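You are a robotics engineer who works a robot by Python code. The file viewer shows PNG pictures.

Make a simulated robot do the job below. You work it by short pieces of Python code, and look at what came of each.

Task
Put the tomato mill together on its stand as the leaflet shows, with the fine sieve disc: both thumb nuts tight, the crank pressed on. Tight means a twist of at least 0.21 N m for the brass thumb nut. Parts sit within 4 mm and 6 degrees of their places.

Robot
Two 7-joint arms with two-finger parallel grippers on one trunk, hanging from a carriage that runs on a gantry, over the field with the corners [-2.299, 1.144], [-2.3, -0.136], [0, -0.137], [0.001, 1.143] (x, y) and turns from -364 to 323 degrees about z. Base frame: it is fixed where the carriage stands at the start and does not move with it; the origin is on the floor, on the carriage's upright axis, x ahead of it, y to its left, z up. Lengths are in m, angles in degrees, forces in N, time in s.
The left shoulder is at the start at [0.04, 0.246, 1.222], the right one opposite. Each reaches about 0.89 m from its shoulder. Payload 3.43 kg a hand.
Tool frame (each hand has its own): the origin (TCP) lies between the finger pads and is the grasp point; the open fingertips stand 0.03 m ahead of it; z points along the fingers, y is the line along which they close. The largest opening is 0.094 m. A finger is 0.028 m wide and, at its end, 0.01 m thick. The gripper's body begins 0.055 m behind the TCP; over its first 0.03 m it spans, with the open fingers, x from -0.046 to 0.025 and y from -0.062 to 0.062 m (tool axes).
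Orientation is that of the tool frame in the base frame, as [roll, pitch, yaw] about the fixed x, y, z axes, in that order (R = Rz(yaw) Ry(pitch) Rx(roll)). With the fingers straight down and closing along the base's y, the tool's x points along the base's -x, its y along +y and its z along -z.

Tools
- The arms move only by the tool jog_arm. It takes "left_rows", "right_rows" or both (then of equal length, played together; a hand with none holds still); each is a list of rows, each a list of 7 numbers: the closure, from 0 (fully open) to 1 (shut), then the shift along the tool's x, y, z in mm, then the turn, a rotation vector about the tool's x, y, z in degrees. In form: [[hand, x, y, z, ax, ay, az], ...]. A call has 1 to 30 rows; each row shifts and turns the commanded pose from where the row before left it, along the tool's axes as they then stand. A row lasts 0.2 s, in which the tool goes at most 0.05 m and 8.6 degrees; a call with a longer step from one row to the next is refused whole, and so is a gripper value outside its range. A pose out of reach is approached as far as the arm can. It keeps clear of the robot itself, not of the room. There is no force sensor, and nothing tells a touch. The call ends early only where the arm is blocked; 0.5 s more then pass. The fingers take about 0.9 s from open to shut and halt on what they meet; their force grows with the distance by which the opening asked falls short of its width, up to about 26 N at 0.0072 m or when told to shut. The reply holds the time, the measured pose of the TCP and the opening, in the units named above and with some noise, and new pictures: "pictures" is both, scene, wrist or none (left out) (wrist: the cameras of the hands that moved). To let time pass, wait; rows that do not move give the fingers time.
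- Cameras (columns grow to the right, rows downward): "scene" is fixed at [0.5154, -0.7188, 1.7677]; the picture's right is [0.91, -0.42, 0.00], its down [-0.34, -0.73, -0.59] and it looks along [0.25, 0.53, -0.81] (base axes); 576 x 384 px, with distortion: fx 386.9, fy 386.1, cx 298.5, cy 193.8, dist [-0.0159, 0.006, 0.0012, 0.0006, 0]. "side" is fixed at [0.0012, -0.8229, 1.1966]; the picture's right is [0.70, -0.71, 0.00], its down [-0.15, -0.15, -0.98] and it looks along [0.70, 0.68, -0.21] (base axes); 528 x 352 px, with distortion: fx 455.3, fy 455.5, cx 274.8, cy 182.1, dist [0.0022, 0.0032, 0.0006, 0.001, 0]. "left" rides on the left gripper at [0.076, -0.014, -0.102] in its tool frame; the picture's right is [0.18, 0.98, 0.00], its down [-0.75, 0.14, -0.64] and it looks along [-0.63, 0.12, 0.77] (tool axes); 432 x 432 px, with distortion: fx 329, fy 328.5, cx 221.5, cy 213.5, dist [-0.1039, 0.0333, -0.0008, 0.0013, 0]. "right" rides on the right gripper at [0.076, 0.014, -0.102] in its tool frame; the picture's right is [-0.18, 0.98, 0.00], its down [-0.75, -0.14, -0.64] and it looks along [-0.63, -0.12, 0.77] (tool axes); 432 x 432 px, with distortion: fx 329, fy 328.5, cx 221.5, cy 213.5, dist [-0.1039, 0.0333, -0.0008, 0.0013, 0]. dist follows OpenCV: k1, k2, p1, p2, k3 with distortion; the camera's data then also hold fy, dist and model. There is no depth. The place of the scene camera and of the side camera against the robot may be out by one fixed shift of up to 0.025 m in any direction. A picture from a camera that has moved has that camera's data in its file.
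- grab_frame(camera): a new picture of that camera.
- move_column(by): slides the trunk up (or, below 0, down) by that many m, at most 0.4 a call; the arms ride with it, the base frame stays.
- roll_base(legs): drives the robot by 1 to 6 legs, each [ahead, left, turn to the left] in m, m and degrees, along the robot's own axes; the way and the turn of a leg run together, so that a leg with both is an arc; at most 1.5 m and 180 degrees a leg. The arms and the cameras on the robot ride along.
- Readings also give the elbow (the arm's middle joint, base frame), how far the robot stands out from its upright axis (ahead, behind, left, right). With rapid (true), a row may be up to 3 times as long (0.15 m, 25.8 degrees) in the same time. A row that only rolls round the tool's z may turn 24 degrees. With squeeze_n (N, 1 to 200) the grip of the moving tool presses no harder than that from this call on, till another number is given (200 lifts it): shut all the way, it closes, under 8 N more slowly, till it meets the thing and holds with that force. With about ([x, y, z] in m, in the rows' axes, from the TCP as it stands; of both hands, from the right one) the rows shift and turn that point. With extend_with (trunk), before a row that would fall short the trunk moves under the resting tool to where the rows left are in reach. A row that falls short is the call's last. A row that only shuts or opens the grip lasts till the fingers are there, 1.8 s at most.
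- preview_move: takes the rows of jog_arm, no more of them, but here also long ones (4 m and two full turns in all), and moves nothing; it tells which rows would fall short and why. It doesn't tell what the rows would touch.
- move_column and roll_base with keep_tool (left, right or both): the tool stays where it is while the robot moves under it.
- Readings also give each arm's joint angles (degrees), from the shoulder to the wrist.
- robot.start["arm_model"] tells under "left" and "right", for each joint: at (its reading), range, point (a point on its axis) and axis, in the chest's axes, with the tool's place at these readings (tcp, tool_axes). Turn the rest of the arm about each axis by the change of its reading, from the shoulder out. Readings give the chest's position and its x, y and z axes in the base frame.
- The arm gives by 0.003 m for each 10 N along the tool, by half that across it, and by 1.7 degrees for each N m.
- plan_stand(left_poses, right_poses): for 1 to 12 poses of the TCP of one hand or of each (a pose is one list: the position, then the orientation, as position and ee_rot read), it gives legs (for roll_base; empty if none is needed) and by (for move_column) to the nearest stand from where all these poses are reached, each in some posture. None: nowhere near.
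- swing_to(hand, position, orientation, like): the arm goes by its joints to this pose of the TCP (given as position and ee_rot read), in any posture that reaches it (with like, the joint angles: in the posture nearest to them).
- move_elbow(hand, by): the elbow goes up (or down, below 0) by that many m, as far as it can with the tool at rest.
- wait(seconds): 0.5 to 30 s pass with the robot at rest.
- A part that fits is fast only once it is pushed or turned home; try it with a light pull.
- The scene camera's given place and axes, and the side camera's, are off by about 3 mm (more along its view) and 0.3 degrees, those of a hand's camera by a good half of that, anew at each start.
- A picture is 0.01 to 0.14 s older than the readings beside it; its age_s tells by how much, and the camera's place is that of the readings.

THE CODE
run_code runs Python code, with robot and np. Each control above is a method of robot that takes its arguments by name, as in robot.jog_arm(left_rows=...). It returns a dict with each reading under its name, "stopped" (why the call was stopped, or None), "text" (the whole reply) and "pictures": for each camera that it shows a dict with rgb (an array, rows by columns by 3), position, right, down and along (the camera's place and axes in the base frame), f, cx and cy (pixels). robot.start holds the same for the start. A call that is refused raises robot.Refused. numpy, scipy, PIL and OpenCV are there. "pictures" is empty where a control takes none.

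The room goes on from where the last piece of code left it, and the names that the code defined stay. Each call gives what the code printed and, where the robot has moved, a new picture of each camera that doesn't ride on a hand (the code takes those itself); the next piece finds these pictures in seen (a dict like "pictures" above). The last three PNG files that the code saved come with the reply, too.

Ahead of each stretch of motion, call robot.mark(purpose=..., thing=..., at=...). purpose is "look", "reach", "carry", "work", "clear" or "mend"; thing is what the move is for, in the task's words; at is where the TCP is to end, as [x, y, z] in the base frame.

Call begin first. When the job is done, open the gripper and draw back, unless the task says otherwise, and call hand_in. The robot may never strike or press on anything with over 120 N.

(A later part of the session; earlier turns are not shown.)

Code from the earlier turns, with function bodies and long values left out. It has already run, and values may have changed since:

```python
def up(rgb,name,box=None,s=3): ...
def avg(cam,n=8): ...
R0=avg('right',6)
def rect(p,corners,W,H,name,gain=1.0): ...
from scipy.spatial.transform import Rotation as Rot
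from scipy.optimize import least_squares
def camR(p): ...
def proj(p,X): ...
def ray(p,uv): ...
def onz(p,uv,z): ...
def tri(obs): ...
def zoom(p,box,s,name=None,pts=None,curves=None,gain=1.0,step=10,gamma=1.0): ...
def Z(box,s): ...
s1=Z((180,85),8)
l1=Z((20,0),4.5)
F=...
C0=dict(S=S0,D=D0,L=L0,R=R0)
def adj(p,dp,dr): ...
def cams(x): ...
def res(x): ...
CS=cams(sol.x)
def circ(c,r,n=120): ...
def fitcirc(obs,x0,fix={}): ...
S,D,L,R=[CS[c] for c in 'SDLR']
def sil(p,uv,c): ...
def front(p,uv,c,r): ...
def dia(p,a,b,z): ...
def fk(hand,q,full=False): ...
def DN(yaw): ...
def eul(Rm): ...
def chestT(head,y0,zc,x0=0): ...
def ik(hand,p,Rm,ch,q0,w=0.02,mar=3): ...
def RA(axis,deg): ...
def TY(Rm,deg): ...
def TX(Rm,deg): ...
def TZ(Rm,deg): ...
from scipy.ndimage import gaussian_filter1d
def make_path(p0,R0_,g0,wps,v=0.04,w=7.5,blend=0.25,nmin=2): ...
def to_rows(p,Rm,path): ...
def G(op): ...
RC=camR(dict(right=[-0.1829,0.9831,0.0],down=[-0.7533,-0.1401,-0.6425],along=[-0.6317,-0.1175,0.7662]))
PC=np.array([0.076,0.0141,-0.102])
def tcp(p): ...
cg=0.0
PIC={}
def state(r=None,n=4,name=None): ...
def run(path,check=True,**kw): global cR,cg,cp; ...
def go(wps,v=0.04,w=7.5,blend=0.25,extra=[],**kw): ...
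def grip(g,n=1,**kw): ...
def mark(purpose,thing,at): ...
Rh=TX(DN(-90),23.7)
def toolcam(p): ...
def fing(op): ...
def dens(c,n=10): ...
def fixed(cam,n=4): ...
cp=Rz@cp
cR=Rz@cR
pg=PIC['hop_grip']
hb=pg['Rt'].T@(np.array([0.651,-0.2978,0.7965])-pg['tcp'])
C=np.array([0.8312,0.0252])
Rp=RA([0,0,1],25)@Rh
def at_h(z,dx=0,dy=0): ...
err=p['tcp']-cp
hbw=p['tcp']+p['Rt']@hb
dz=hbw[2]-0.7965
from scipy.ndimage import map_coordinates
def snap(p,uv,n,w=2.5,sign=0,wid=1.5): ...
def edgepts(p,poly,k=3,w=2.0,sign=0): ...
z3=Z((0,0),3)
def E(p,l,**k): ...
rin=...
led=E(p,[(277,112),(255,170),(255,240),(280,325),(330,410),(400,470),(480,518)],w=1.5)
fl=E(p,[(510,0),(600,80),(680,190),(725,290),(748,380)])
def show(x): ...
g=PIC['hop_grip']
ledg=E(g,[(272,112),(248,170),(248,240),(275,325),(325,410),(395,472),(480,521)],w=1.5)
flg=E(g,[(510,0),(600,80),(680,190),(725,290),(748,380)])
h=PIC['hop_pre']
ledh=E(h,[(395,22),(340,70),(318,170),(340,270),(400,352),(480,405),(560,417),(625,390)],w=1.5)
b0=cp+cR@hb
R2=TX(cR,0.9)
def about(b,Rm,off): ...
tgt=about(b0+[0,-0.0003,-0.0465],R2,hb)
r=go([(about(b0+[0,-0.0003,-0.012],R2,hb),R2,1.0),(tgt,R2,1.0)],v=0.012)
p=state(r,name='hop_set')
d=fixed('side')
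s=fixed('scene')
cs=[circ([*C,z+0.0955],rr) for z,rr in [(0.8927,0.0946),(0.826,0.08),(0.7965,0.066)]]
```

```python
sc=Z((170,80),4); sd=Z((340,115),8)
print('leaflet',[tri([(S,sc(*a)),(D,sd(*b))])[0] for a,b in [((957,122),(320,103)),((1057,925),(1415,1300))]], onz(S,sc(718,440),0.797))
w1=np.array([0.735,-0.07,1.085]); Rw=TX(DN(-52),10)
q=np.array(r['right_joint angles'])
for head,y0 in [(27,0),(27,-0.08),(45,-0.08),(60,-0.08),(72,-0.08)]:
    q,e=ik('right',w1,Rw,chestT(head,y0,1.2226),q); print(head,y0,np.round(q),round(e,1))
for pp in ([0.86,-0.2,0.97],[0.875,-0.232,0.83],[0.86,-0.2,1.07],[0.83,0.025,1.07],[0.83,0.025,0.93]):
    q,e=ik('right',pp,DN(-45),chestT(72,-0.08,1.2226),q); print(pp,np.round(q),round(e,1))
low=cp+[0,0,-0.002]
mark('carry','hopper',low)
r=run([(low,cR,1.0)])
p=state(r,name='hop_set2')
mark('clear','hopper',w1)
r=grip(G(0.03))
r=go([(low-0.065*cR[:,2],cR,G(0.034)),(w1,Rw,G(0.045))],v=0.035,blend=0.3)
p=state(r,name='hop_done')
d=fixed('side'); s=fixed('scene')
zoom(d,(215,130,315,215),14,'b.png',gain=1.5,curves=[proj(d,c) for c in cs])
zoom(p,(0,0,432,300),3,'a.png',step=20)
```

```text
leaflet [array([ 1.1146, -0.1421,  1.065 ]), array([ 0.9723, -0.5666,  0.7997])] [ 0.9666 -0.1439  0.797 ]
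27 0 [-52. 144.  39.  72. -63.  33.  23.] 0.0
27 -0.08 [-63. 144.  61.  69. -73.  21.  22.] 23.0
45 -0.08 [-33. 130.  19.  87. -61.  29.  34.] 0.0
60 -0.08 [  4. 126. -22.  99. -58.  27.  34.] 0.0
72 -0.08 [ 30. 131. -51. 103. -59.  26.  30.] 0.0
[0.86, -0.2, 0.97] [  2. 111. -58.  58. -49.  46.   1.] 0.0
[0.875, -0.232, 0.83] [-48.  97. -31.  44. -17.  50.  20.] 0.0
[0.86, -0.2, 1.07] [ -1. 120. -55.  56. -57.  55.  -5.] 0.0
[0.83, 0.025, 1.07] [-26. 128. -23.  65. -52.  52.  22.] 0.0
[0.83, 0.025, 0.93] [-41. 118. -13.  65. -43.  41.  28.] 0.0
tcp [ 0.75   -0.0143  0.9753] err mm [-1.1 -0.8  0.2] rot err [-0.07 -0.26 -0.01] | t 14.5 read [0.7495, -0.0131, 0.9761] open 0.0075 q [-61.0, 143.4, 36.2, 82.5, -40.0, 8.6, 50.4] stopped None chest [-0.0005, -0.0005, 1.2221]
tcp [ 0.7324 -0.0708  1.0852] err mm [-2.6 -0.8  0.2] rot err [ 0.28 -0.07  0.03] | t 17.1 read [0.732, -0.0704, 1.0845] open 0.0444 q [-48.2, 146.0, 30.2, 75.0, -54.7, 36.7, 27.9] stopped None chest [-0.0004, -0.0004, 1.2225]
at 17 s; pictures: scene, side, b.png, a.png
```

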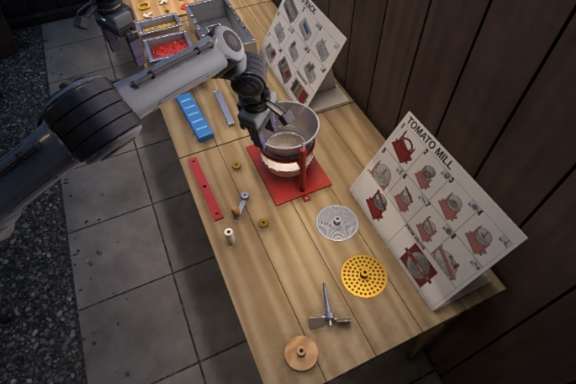

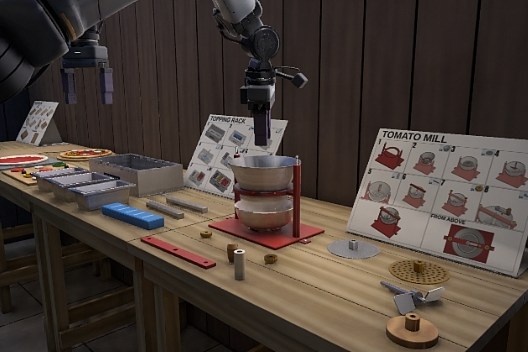

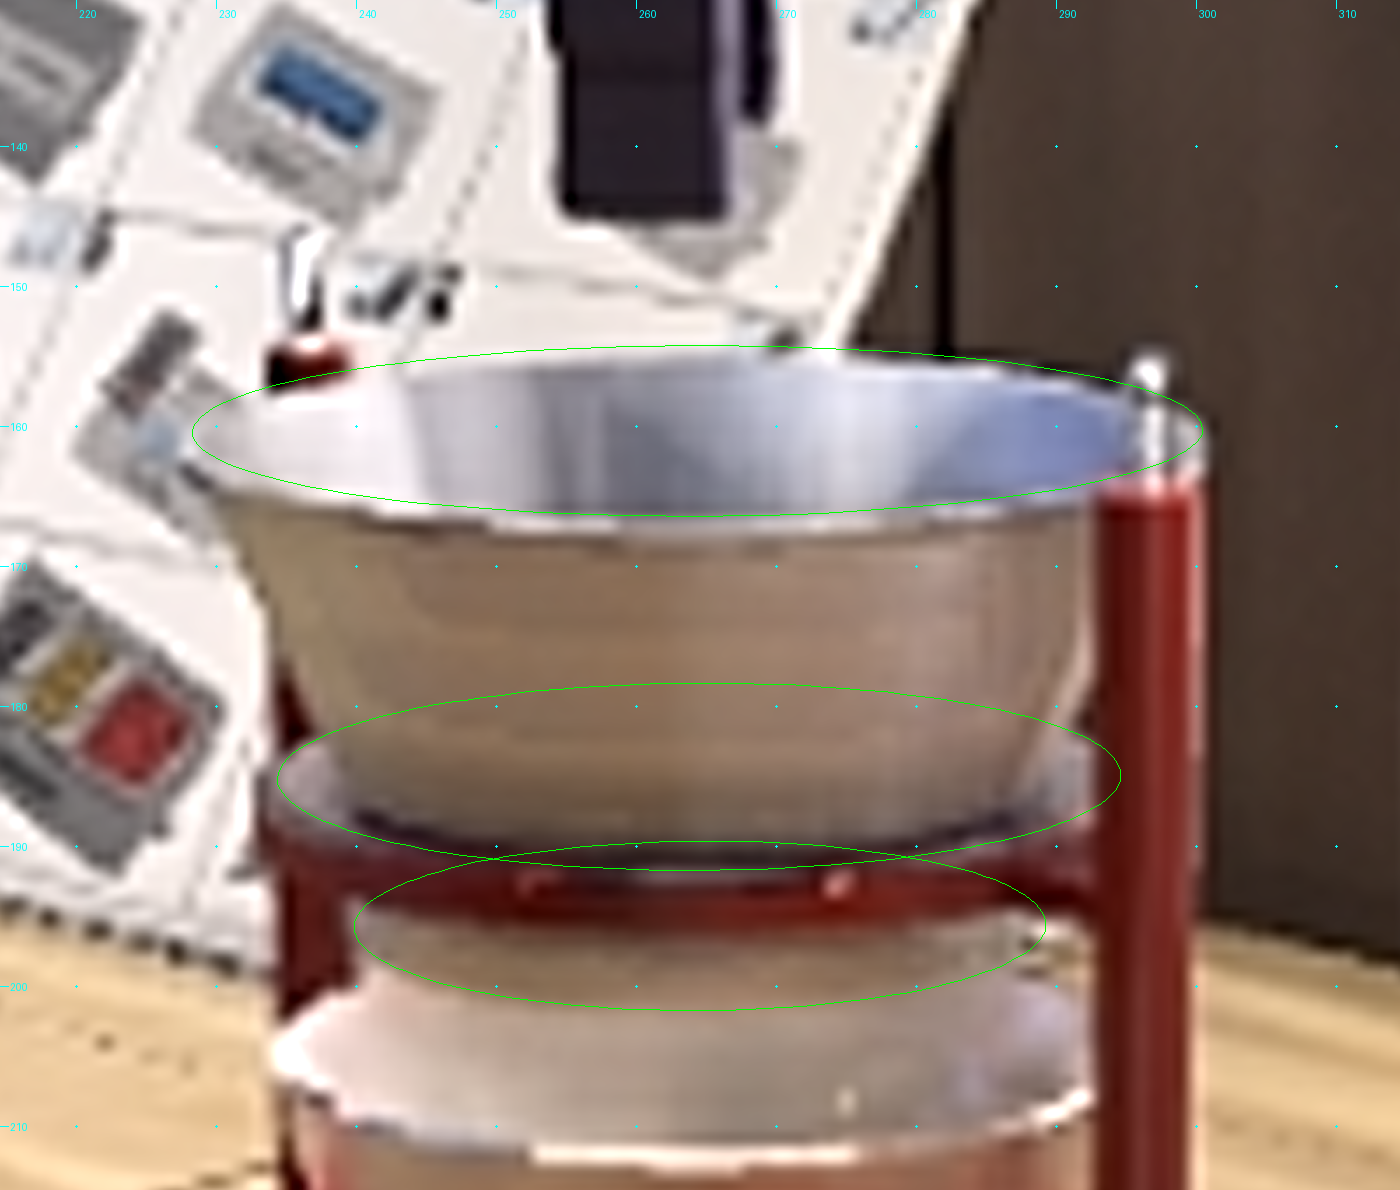

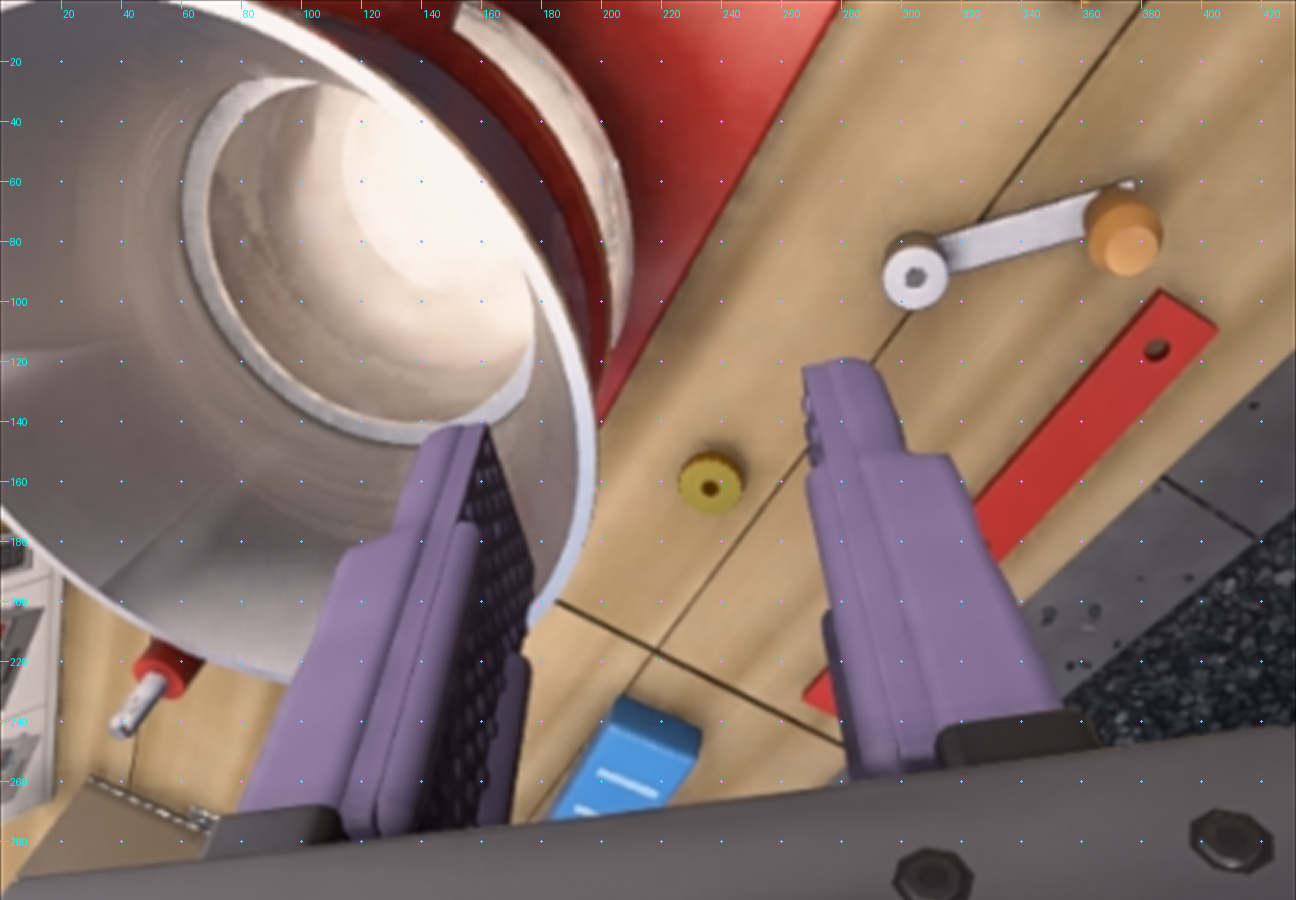

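```python
zoom(PIC['hop_done'],(280,50,400,120),10,'b.png')
mark('reach','fine sieve disc',[0.875,-0.232,0.829])
r=robot.roll_base(legs=[[-0.0625,-0.053,44.7]],keep_tool='right')
print(r['text'])
p=state(r,name='turn2')
zoom(p,(0,0,432,300),3,'a.png',step=20)
```

```text
t: 24.4
left_position: [0.139, 0.4745, 1.1672]
left_ee_rot: [180.0, 0.1, -107.4]
left_opening: 0.0939
left_joint angles: [126.2, -3.8, -122.0, 57.5, -83.7, 48.1, 143.4]
left_elbow: [-0.0939, 0.2856, 1.4073]
right_position: [0.7323, -0.0613, 1.0842]
right_ee_rot: [-169.7, 0.0, -51.3]
right_opening: 0.0444
right_joint angles: [45.0, 123.6, -50.5, 101.0, -74.9, 18.7, 24.3]
right_elbow: [0.4975, -0.2991, 1.352]
trunk travel left (down, up): [-0.374, 0.407]
robot x, y, heading: [-0.0019, -0.0799, 72.6]
stands out: [0.625, 0.131, 0.311, 0.764]
chest position: [-0.0006, -0.0795, 1.2212]
chest axes: [[0.2991, 0.9542, -0.0001], [-0.9542, 0.2991, 0.0001], [0.0001, 0.0001, 1.0]]
tcp [ 0.7323 -0.0622  1.0847] err mm [-2.7  7.8 -0.3] rot err [ 0.13 -0.1   0.59] | t 24.4 read [0.7323, -0.0613, 1.0842] open 0.0444 q [45.0, 123.6, -50.5, 101.0, -74.9, 18.7, 24.3] stopped None chest [-0.0006, -0.0795, 1.2212]
at 24 s; pictures: scene, side, b.png, a.png
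```

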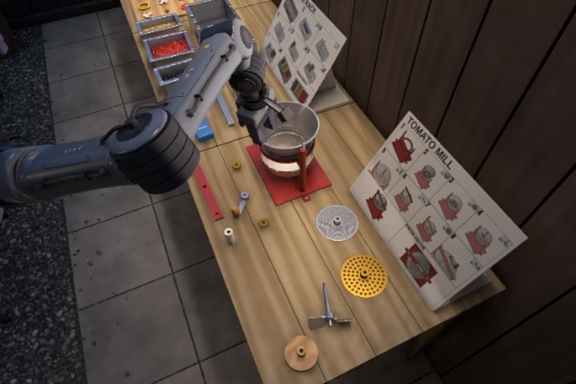

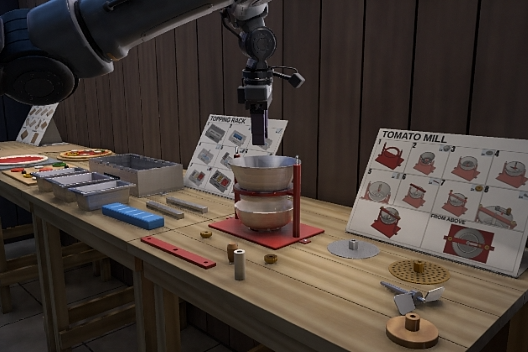

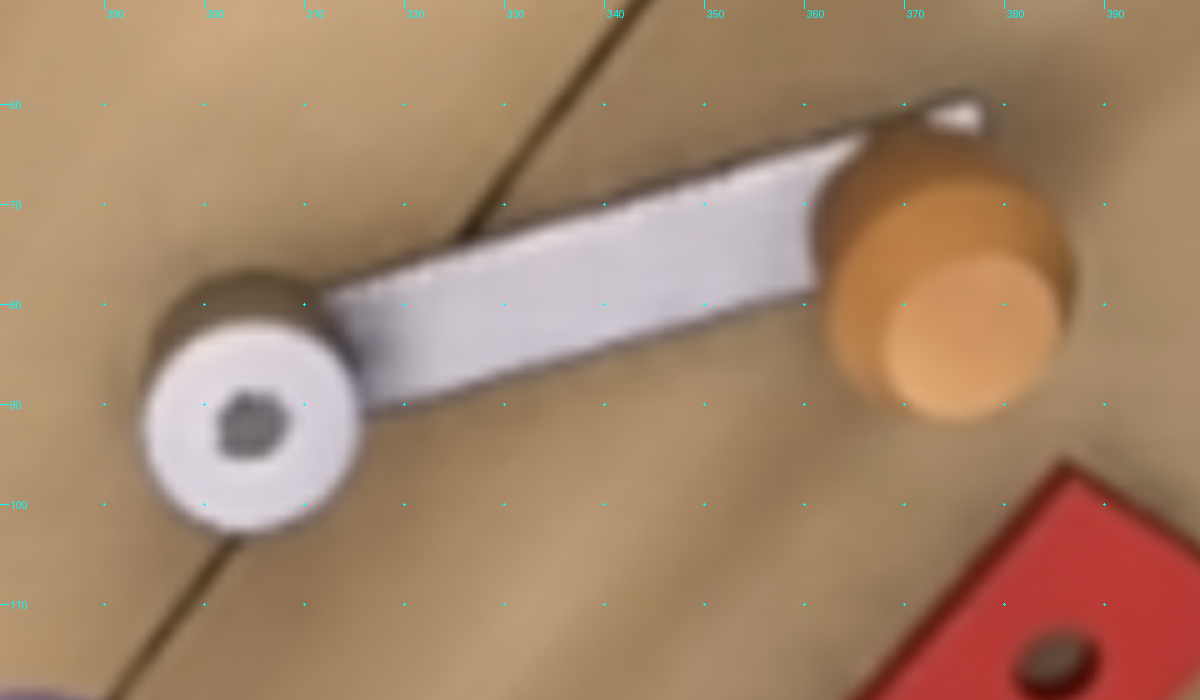

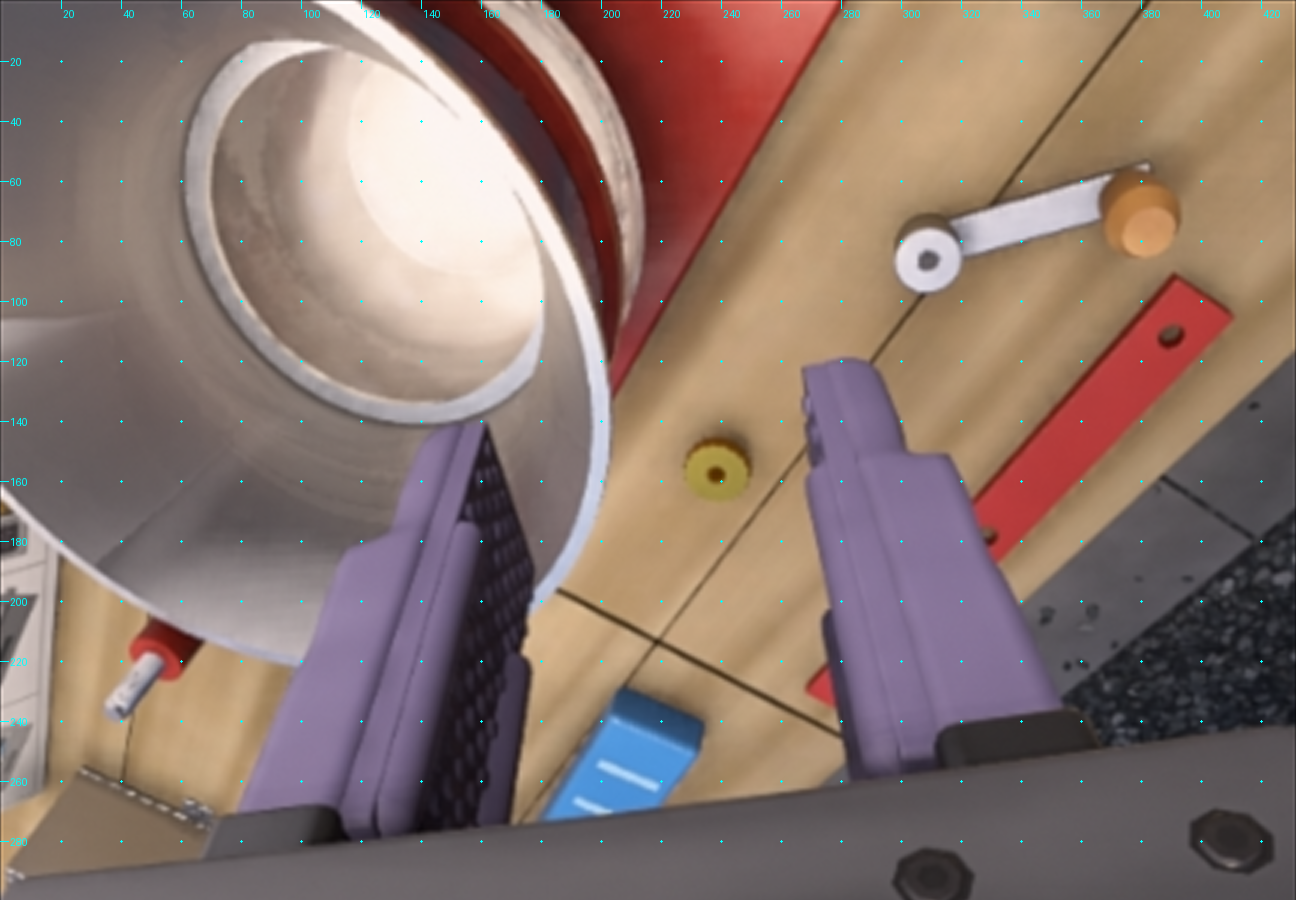

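```python
cp,cR=p['tcp'].copy(),p['Rt'].copy()
Rd=DN(-45); dh=np.array([0.876,-0.234])
mark('reach','fine sieve disc',[*dh,0.831])
r=go([([0.855,-0.215,1.03],Rd,G(0.045)),([*dh,0.89],Rd,G(0.045))],blend=0.4)
p=state(r,name='disc_pre')
zoom(p,(0,0,432,300),3,'a.png',step=20,pts=proj(p,circ([*dh,0.798],0.0623,24)))
```

```text
tcp [ 0.8759 -0.2326  0.8915] err mm [-0.1  1.4  1.5] rot err [ 0.14  0.01 -0.25] | t 27.2 read [0.8769, -0.2331, 0.8895] open 0.0444 q [-7.7, 96.6, -48.9, 38.5, -52.0, 46.2, -9.8] stopped None chest [-0.001, -0.0786, 1.2199]
at 27 s; pictures: scene, side, a.png
```

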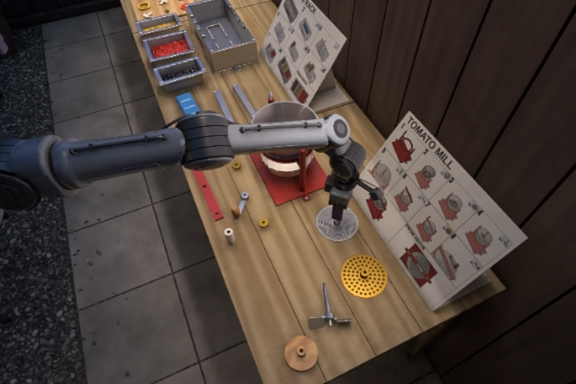

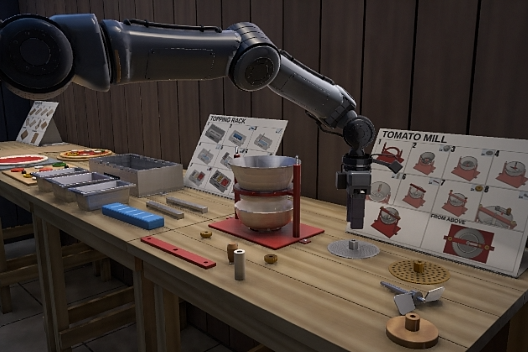

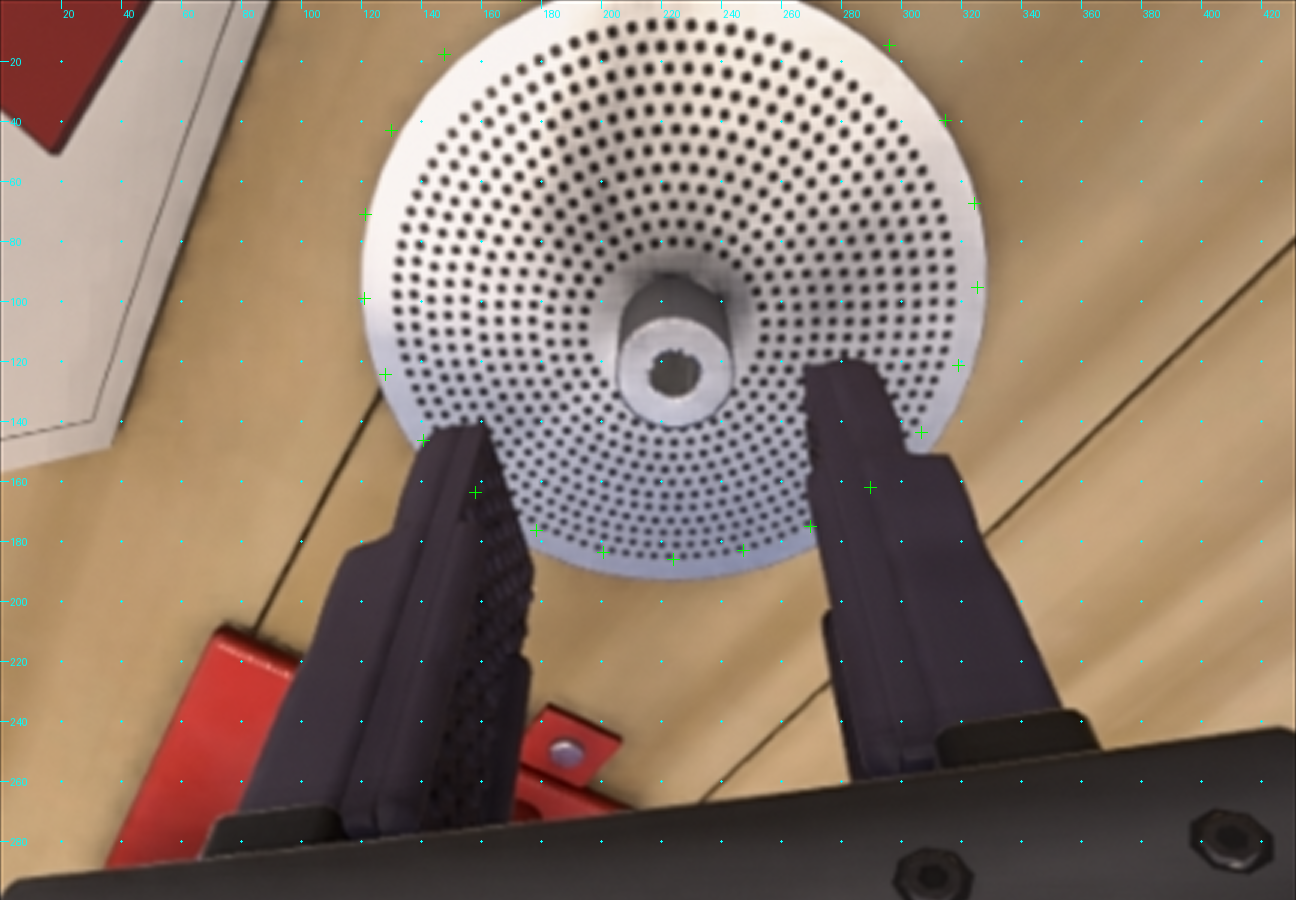

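```python
PIC['R']=R0
F['fine']=dict(S=s1(1260,1069)); F['screwN']=dict(S=s1(1012,902)); F['screwF']=dict(L=l1(1124,902))
def addobs(pic,zf=z3,**k):
    for n,q in k.items(): F.setdefault(n,{})[pic]=zf(*q)
addobs('hop_pre',sleeve=(733,764))
addobs('hop_lift',sleeve=(913,527),bhN=(960,652),fine=(283,319))
addobs('hop_turn',nutA=(751,294),bhM=(1094,342),bhF=(954,563),x2=(494,400),screwF=(409,297))
addobs('hop_hover',nutA=(1031,497),x1=(966,702))
addobs('hop_set',nutA=(1011,583))
addobs('hop_done',nutA=(710,488),crank=(915,277),bhN=(1157,349),x1=(657,652),studF=(120,727),knob=(1130,249))
addobs('turn2',nutA=(716,474),crank=(928,260),bhN=(1170,335),x1=(660,641),studF=(116,708),knob=(1147,231))
addobs('disc_pre',fine=(674,374),screwN=(565,752))
PIC['R']['tcp'],PIC['R']['Rt']=tcp(R0)
FO=[(0.04,-1,0.014,(166.5,139.6)),(0.04,1,0.014,(262.1,122.4)),(0.04,-1,-0.014,(182.3,189.5)),(0.094,-1,0.014,(109.6,150.3)),(0.094,1,0.014,(326.7,113.2)),(0.094,-1,-0.014,(130.7,197.4)),(0.094,1,-0.014,(326.7,168.6))]
def handcam(p,m,e=np.zeros(6)):
    q=dict(p); Rt=Rot.from_rotvec(e[3:]).as_matrix()@p['Rt']; pt=p['tcp']+e[:3]
    R2=Rot.from_rotvec(m[3:]).as_matrix().T@RC
    q['right'],q['down'],q['along']=R2@Rt.T; q['position']=pt+Rt@(PC+m[:3]); q['tcp']=pt; q['Rt']=Rt
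    return q
def bundle(sp=0.0007,sr=0.08,verbose=True):
    names=[n for n in F if len(F[n])>1]; pics=sorted({c for n in names for c in F[n] if c not in('S','D','L')})
    npx=30+6*len(pics)
    def cams(x):
        out={}
        for i,c in enumerate('SDL'):
            q=adj(C0[c],x[3+6*i:6+6*i],x[6+6*i:9+6*i])
            if c in 'SD': q['position']=q['position']+x[:3]
            out[c]=q
        for i,c in enumerate(pics): out[c]=handcam(PIC[c],x[21:27],x[30+6*i:36+6*i])
        return out
    bycam={c:[(i,F[n][c]) for i,n in enumerate(names) if c in F[n]] for c in list('SDL')+pics}
    def res(x):
        cs=cams(x); X=x[npx:].reshape(-1,3); r=[]
        for c,l in bycam.items():
            r+=list(((proj(cs[c],X[[i for i,_ in l]])-np.array([u for _,u in l]))/(0.3 if c in('S','D','L') else 0.5)).ravel())
        r+=list(x[:3]/0.015)
        for i,c in enumerate('SDL'):
            k=1 if c in 'SD' else 0.8
            r+=list(x[3+6*i:6+6*i]/(k*np.array([.002,.002,.004])))+list(x[6+6*i:9+6*i]/(k*np.radians(.2)))
        r+=list(x[21:24]/0.0015)+list(x[24:27]/np.radians(.15))
        tc=handcam(dict(R0,tcp=np.zeros(3),Rt=np.eye(3)),x[21:27])
        for op,s_,xx,uv in FO: r+=list((proj(tc,[xx+np.sign(xx)*x[28],s_*(op/2+x[27]),0.03+x[29]])[0]-uv)/0.6)
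        r+=[x[27]/0.002,x[28]/0.0005,x[29]/0.0007]
        e=x[30:npx].reshape(-1,6); r+=list((e[:,:3]/sp).ravel())+list((e[:,3:]/np.radians(sr)).ravel())
        ii=[names.index(n) for n in ['x1','x2','e1','e2']]; r+=list((X[ii,2]-X[ii,2].mean())/0.0005)
        ii=[names.index(n) for n in ['bhF','bhM','bhN']]; r+=list((X[ii,2]-X[ii,2].mean())/0.0003)
        return np.array(r)
    c0=cams(np.zeros(npx)); X0=np.array([tri([(c0[c],uv) for c,uv in F[n].items()])[0] for n in names])
    sol=least_squares(res,np.r_[np.zeros(npx),X0.ravel()],loss='soft_l1',f_scale=2,x_scale=0.001)
    x=sol.x; cs=cams(x); Pn=dict(zip(names,x[npx:].reshape(-1,3)))
    print('cost',round(sol.cost,1),'shift',x[:3],'mount mm',x[21:24]*1000,'deg',np.degrees(x[24:27]),'finger',x[27:30]*1000)
    if verbose:
        for i,c in enumerate(pics): print(' ',c,np.round(x[30+6*i:33+6*i]*1000,1),np.round(np.degrees(x[33+6*i:36+6*i]),2))
        for n in names: print(n,Pn[n],'max res',max(np.abs(proj(cs[c],Pn[n])[0]-uv).max() for c,uv in F[n].items()).round(1),len(F[n]))
    return x,cs,Pn
xb,CB,PB=bundle(0.00005,0.005,False)
xb,CB,PB=bundle()
```

```text
cost 34.4 shift [ 0.0107  0.0001 -0.008 ] mount mm [0.2096 0.9011 1.723 ] deg [-0.4336  0.0488 -0.1072] finger [ 1.0361 -0.1548 -0.5546]
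cost 25.9 shift [ 0.0098  0.0002 -0.0081] mount mm [-0.2484  0.9253  1.6018] deg [-0.2499 -0.0061 -0.0676] finger [ 1.0337 -0.1851 -0.468 ]
  R [ 0.3 -0.1  0.1] [ 0.01 -0.03 -0.03]
  disc_pre [-0.1 -1.1 -0.4] [-0.02  0.    0.  ]
  hop_done [-0.   0.1 -0. ] [-0.01 -0.02  0.  ]
  hop_hover [ 0.3 -0.1 -0.1] [-0.01 -0.02  0.  ]
  hop_lift [-0.2  0.9  0.2] [0.03 0.01 0.06]
  hop_pre [-0.4  0.1 -0.1] [-0.    0.01  0.01]
  hop_set [ 0.1 -0.  -0. ] [-0. -0. -0.]
  hop_turn [-0.1  0.2  0.1] [ 0.01  0.01 -0.01]
  turn2 [0.1 0.3 0.4] [ 0.03 -0.01 -0.01]
bhF [0.5613 0.1615 0.8074] max res 0.2 4
bhM [0.5644 0.0491 0.8074] max res 0.2 4
bhN [ 0.5681 -0.0627  0.8074] max res 0.3 6
nutA [0.6817 0.0862 0.8135] max res 0.3 8
nutB [ 0.6794 -0.1507  0.8137] max res 0.3 4
crank [ 0.664  -0.0393  0.8171] max res 0.2 4
knob [ 0.6186 -0.0926  0.8453] max res 0.3 5
sleeve [ 0.5762 -0.1654  0.8575] max res 0.4 6
pFF [0.7373 0.1508 0.8051] max res 0.2 3
pNF [ 0.7392 -0.1057  0.8005] max res 0.3 2
studF [0.8316 0.1345 1.014 ] max res 0.3 4
studN [ 0.8319 -0.0889  1.0151] max res 0.1 2
x1 [0.6525 0.2028 0.7991] max res 0.7 6
x2 [0.7861 0.2028 0.7988] max res 0.4 4
wood [ 0.6267 -0.5178  0.8317] max res 0.2 3
coarse [ 0.8612 -0.4092  0.8224] max res 0.1 3
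pin [ 0.7175 -0.4929  0.8165] max res 0.3 3
tip [ 0.7561 -0.3824  0.8015] max res 0.1 2
e1 [ 0.6532 -0.5967  0.7989] max res 0.1 2
e2 [ 0.7857 -0.5977  0.7989] max res 0.4 2
fine [ 0.8737 -0.2348  0.8251] max res 0.4 3
screwN [ 0.8308 -0.1204  0.8067] max res 0.1 2
screwF [0.8324 0.1639 0.8054] max res 0.1 2
at 27 s; pictures: none, as the robot has not moved
```

```python
MNT=xb[21:27].copy(); CS['S'],CS['D']=CB['S'],CB['D']; S,D=CS['S'],CS['D']
def HC(p): return handcam(p,MNT)
def snapcirc(p,c,r,arcs=[(0,360)],w=2.5,n=48,sign=0,minm=0):
    out=[]
    for a in np.linspace(0,360,n,endpoint=False):
        if not any(lo<=a<=hi or lo<=a-360<=hi for lo,hi in arcs): continue
        u=np.array([np.cos(np.radians(a)),np.sin(np.radians(a)),0]); t=np.array([-u[1],u[0],0])
        q,q2,q3=proj(p,[np.array(c)+r*u,np.array(c)+r*u+1e-4*t,np.array(c)+(r+1e-4)*u])
        if not(4<q[0]<p['rgb'].shape[1]-5 and 4<q[1]<p['rgb'].shape[0]-5): continue
        tt=q2-q; nn=np.array([-tt[1],tt[0]]); nn*=np.sign(nn@(q3-q))
        e,m,ok=snap(p,q,nn,w,sign,wid=min(1.5,np.linalg.norm(tt)*1e4*r*0.15))
        if ok and m>minm: out.append(e)
    return np.array(out)
h=HC(PIC['disc_pre'])
rim=np.vstack([E(h,[(430,100),(378,200),(362,290),(380,380),(410,425)],w=3),E(h,[(890,52),(950,125),(985,250),(975,360),(945,425)],w=3),E(h,[(545,552),(610,574),(680,579),(750,569),(805,550)],w=3)])
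x=fitcirc([(h,rim)],np.array([0.874,-0.234,0.8015,0.062]),fix={2:0.8015}); show(x)
hubtop=E(h,[(618,375),(630,337),(675,318),(720,337),(733,375),(715,411),(675,426),(635,411)],w=2)
for z in (0.822,0.824,0.826): show(fitcirc([(h,hubtop)],np.array([0.874,-0.234,z,0.01]),fix={2:z}))
print('hole dia',dia(h,z3(649,374),z3(699,374),0.824))
zoom(h,(170,70,280,160),10,'a.png',pts=hubtop)
```

```text
[ 0.873  -0.2321  0.8015  0.0623] rms 0.18
[ 0.8732 -0.2323  0.822   0.0107] rms 0.38
[ 0.8737 -0.2331  0.824   0.0106] rms 0.38
[ 0.8742 -0.2339  0.826   0.0105] rms 0.38
hole dia 0.009111475798952917
at 27 s; pictures: a.png
```

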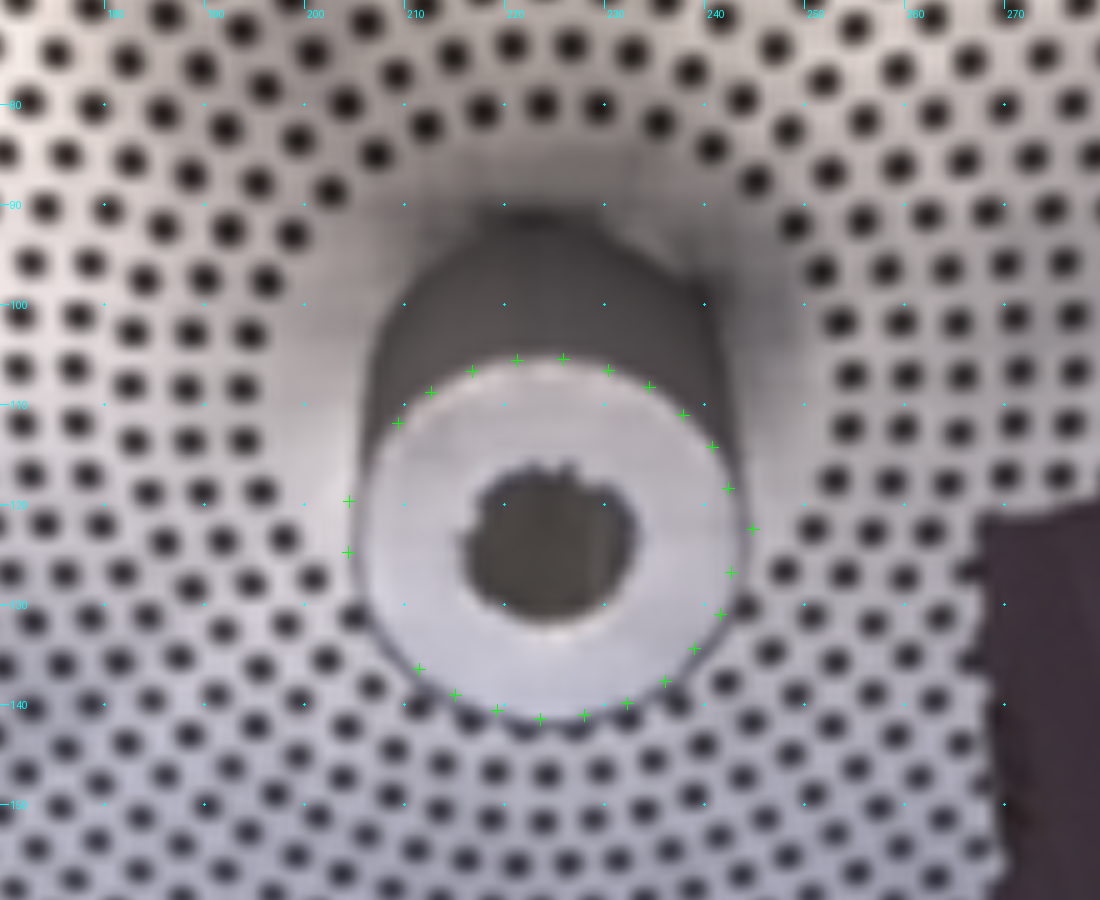

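```python
g=cp+np.array([-0.0029,0.0002,-0.0555])
mark('reach','fine sieve disc',g)
r=go([(g,Rd,G(0.036))],v=0.022,extra=[(g,Rd,1.0)])
p=state(r,name='disc_grip')
zoom(HC(p),(0,0,432,300),3,'a.png',step=20)
h=HC(PIC['hop_done']); h2=HC(PIC['turn2'])
l1_=E(h,[(320,87),(250,105),(213,170),(215,260),(255,335),(320,395),(400,425)],w=2); l2_=E(h2,[(320,49),(250,72),(213,140),(218,230),(258,305),(330,370),(420,402),(490,392),(535,345)],w=2)
show(fitcirc([(h,l1_),(h2,l2_)],np.array([0.831,0.023,0.896,0.057]),fix={2:0.896}))
rm1=E(h,[(270,3),(380,75),(480,170),(555,285),(595,420),(585,540),(545,610)],w=3); rm2=E(h,[(10,520),(80,585),(160,635),(270,680)],w=3)
zoom(h,(0,0,220,260),5,'b.png',pts=np.vstack([l1_,rm1,rm2]))
print(PB['studF'][:2]/2+PB['studN'][:2]/2, PB['screwF']/2+PB['screwN']/2)
```

```text
tcp [ 0.874  -0.2308  0.8333] err mm [ 0.9  3.  -1.2] rot err [ 0.    0.15 -0.27] | t 28.9 read [0.8729, -0.2298, 0.8329] open 0.0211 q [-38.0, 95.3, -33.4, 41.9, -28.8, 49.0, 9.9] stopped None chest [-0.001, -0.0785, 1.2198]
[0.8278 0.0204 0.896  0.0561] rms 0.62
[0.8317 0.0228] [0.8316 0.0218 0.8061]
at 29 s; pictures: scene, side, a.png, b.png
```

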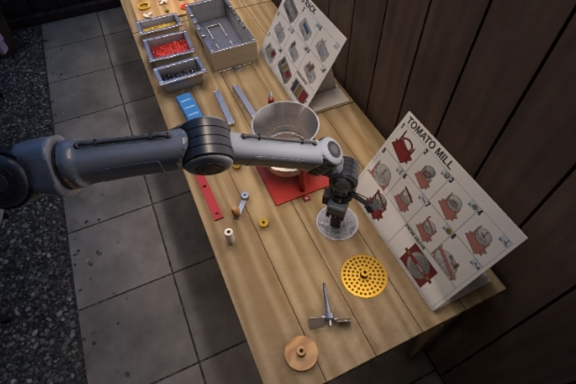

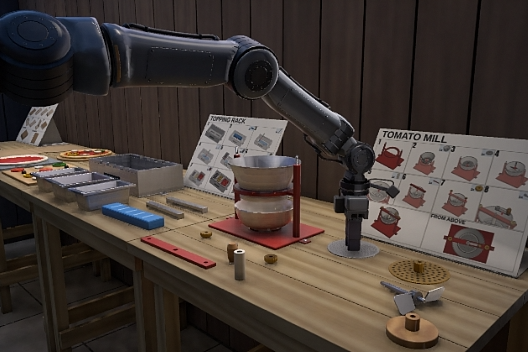

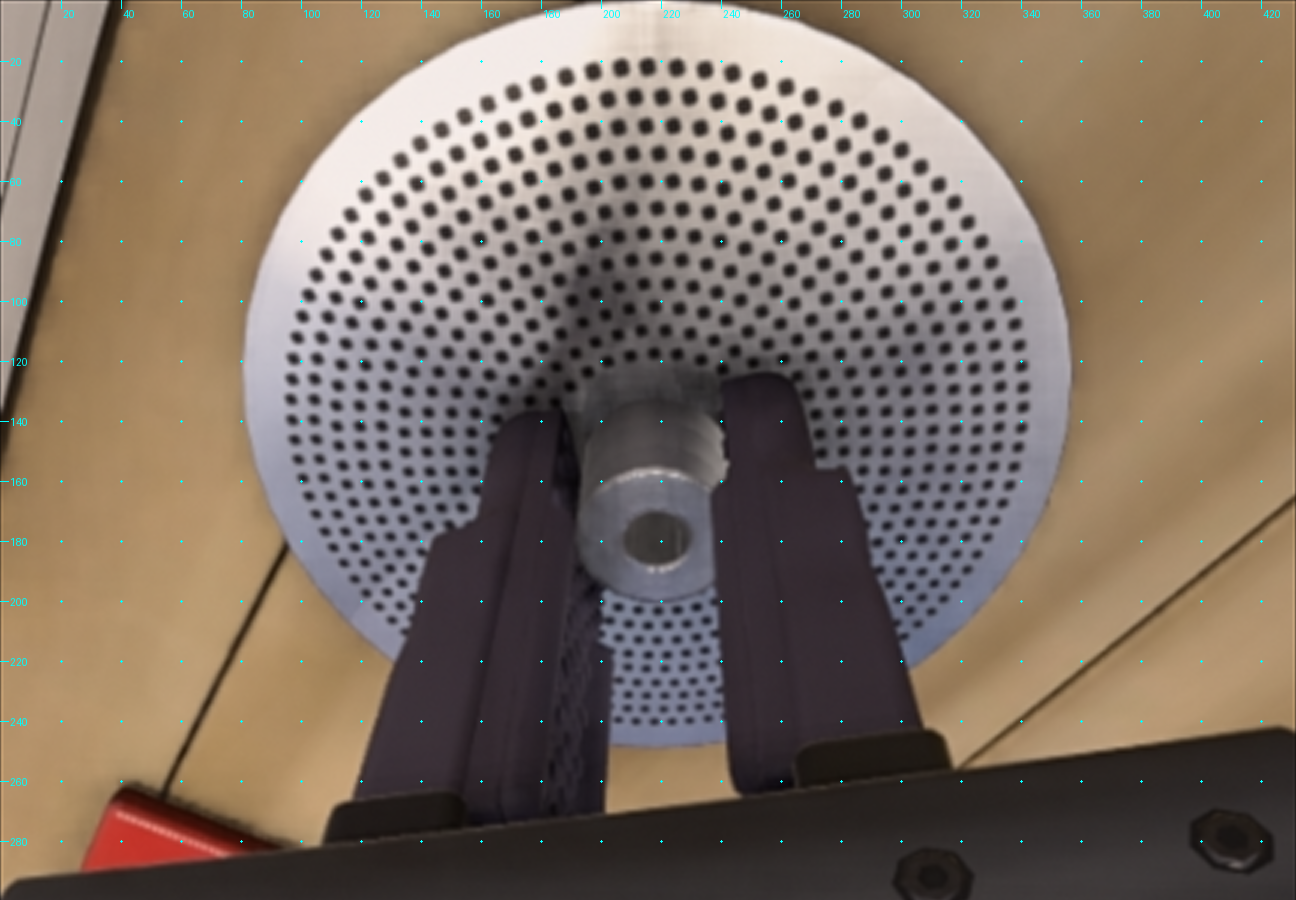

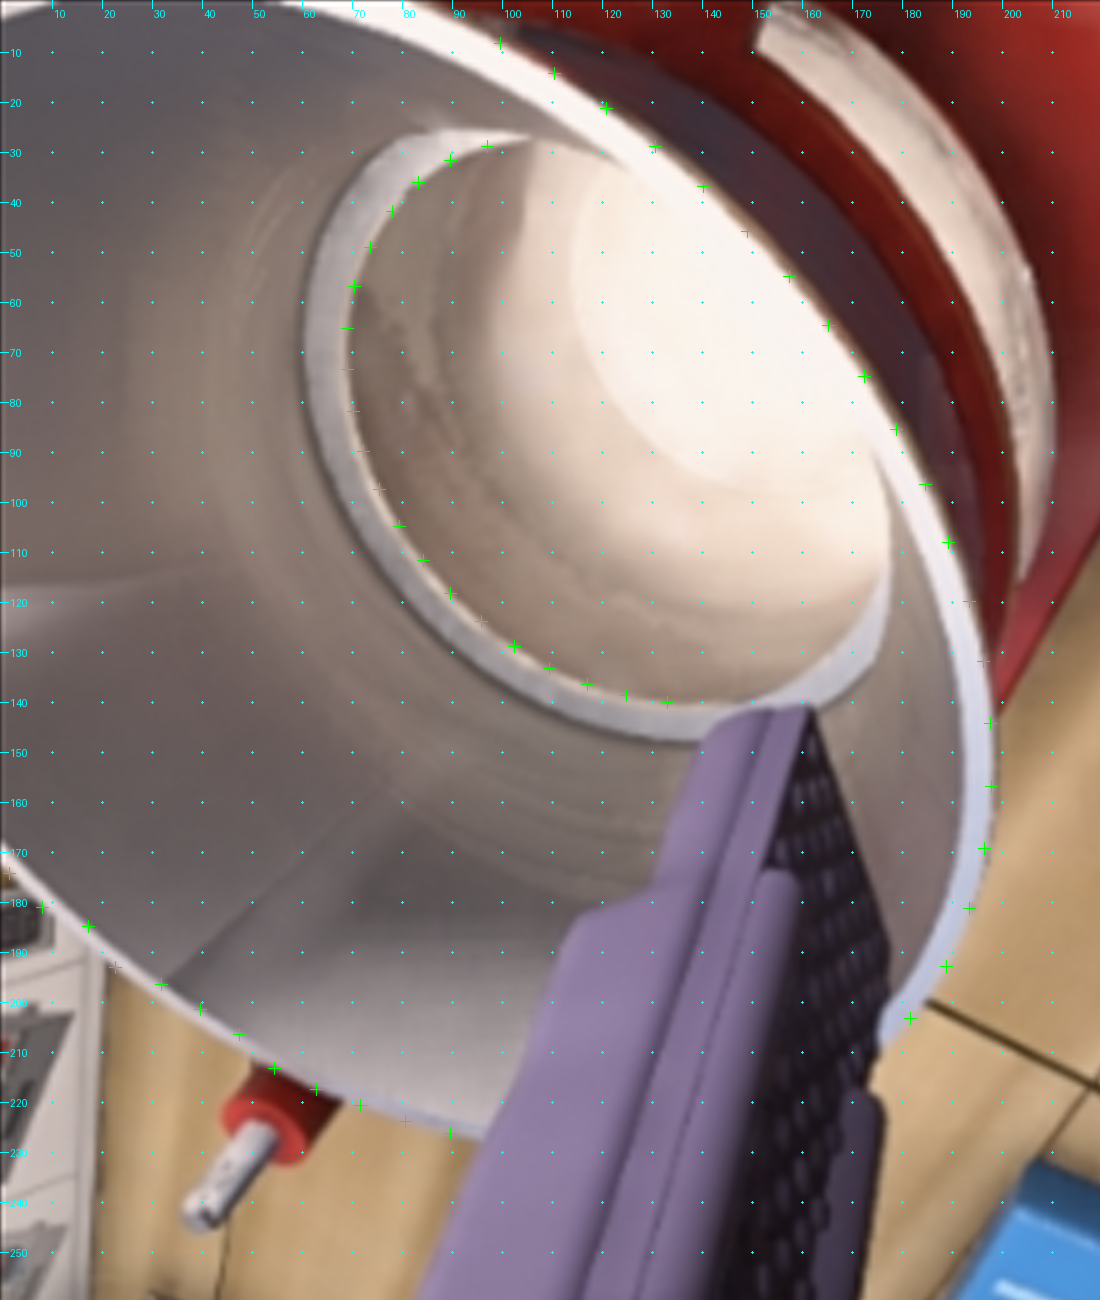

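```python
C=np.array([0.8312,0.0225])
mark('carry','fine sieve disc',[*C,0.927])
wp=[([0.872,-0.228,1.075],Rd,1.0),([C[0],C[1]-0.0015,1.08],Rd,1.0),([C[0],C[1]-0.0015,0.985],Rd,1.0)]
path=make_path(cp,cR,cg,wp,v=0.04,blend=0.4); print(np.array([x[0] for x in path]))
r=run(path)
p=state(r,name='disc_hover')
zoom(HC(p),(0,0,432,300),3,'a.png',step=20)
```

```text
[[ 0.8731 -0.2336  0.8443]
 [ 0.8729 -0.2329  0.8737]
 [ 0.8727 -0.2319  0.9129]
 [ 0.8726 -0.231   0.952 ]
 [ 0.8724 -0.2298  0.9911]
 [ 0.8718 -0.2269  1.0282]
 [ 0.87   -0.216   1.0572]
 [ 0.8659 -0.1909  1.0718]
 [ 0.8601 -0.1556  1.0761]
 [ 0.8539 -0.1173  1.0772]
 [ 0.8475 -0.0787  1.078 ]
 [ 0.8413 -0.0408  1.0779]
 [ 0.8359 -0.0077  1.0729]
 [ 0.8325  0.0128  1.0549]
 [ 0.8314  0.0198  1.023 ]
 [ 0.8312  0.0209  0.9947]
 [ 0.8312  0.021   0.985 ]]
tcp [0.8317 0.0196 0.9849] err mm [ 0.5 -1.4 -0.1] rot err [ 0.11 -0.28 -0.25] | t 32.7 read [0.8312, 0.0193, 0.9845] open 0.0211 q [-29.8, 115.3, -10.6, 62.5, -59.8, 38.4, 15.5] stopped None chest [-0.0003, -0.0788, 1.2208]
at 33 s; pictures: scene, side, a.png
```

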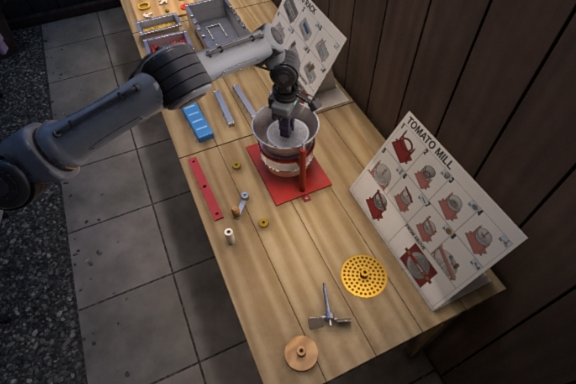

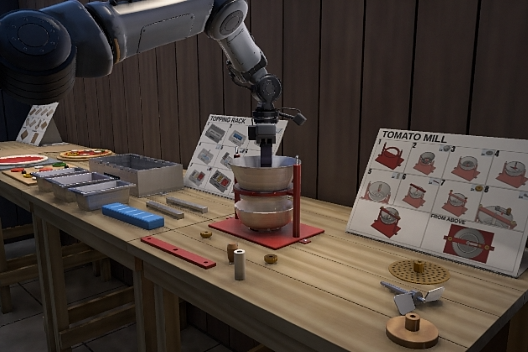

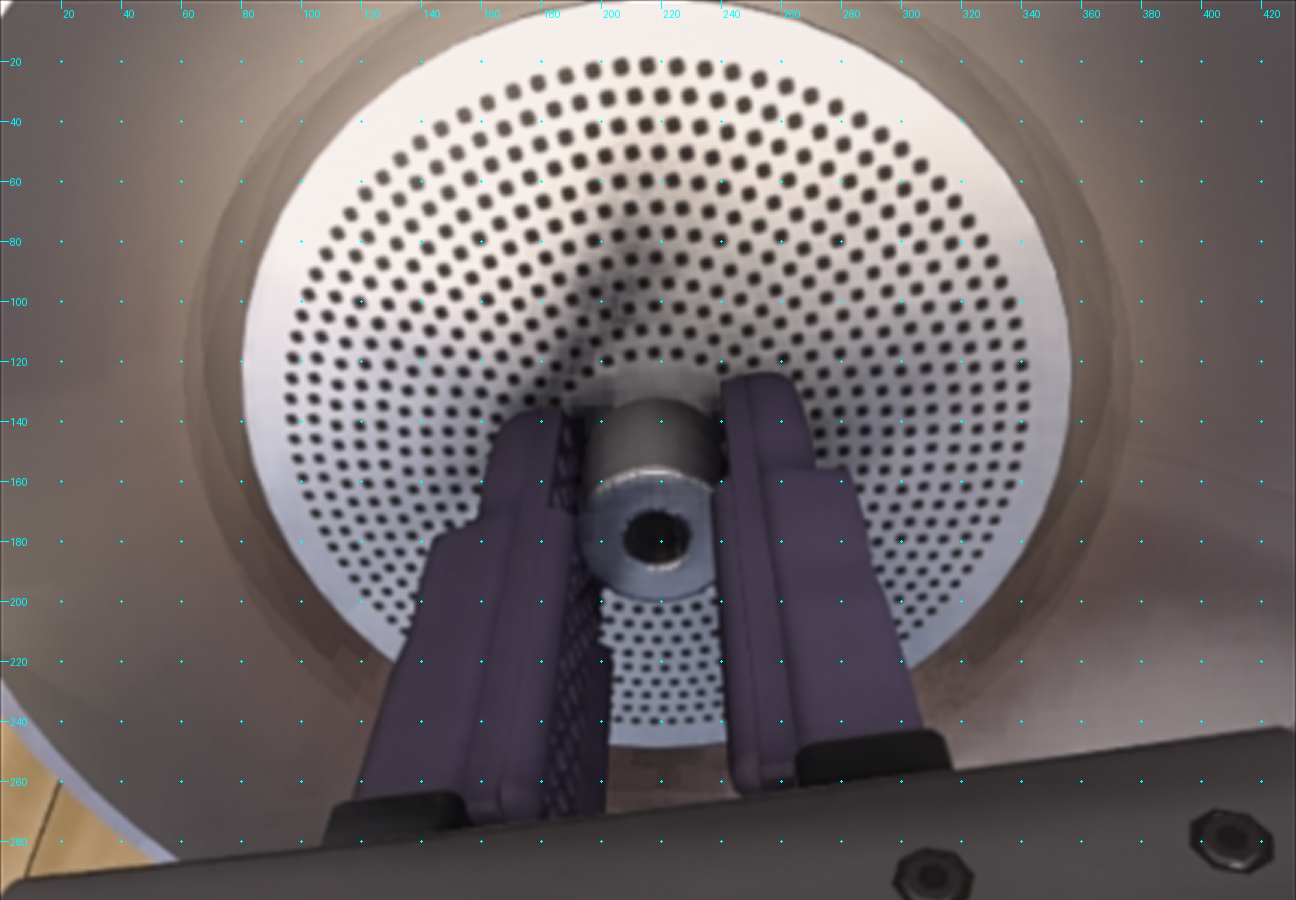

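```python
h=HC(PIC['disc_hover'])
rim=np.vstack([E(h,[(560,10),(430,70),(320,170),(260,280),(244,380),(265,500),(320,600),(385,658)],w=2.5),E(h,[(760,12),(900,70),(1000,165),(1055,270),(1072,380),(1040,515),(985,605),(920,660)],w=2.5),E(h,[(615,744),(665,748),(720,744)],w=2.5)])
zc=h['tcp'][2]-0.033
x=fitcirc([(h,rim)],np.array([0.831,0.02,zc,0.0623]),fix={3:0.0623}); show(x); print(h['tcp'], h['Rt'].T@(x[0][:3]-h['tcp']))
g_=HC(PIC['disc_grip']); rimg=np.vstack([E(g_,[(560,10),(430,70),(320,170),(260,280),(244,380),(265,500),(320,600),(385,658)],w=2.5),E(g_,[(760,12),(900,70),(1000,165),(1055,270),(1072,380),(1040,515),(985,605),(920,660)],w=2.5),E(g_,[(615,744),(665,748),(720,744)],w=2.5)])
show(fitcirc([(g_,rimg)],np.array([0.874,-0.231,0.8,0.0623]),fix={3:0.0623}))
hd_=HC(PIC['hop_done'])
rm3=E(h,[(3,718),(50,775),(100,825),(140,858)],w=3)
ro1=E(hd_,[(285,3),(385,68),(485,163),(560,280),(597,420),(588,540),(550,606)],w=2); 
ro2=E(hd_,[(10,522),(80,587),(160,637),(270,680)],w=2)
show(fitcirc([(hd_,np.vstack([ro1,ro2])),(h,rm3)],np.array([0.831,0.022,0.987,0.096])))
for z in (0.890,0.892,0.894): show(fitcirc([(HC(PIC['hop_done']),l1_),(HC(PIC['turn2']),l2_)],np.array([0.831,0.023,z,0.057]),fix={2:z}))
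zoom(h,(0,0,432,300),3,'a.png',step=20,pts=np.vstack([rim,rm3]))
```

```text
[0.833  0.0193 0.9529 0.0623] rms 0.25
[0.8317 0.0196 0.9849] [ 0.001  -0.0006  0.032 ]
[ 0.8748 -0.2311  0.8012  0.0623] rms 0.29
[0.8299 0.0197 0.9909 0.0962] rms 0.27
[0.8294 0.0239 0.89   0.0573] rms 0.65
[0.8288 0.0227 0.892  0.0569] rms 0.65
[0.8283 0.0215 0.894  0.0565] rms 0.64
at 33 s; pictures: a.png
```

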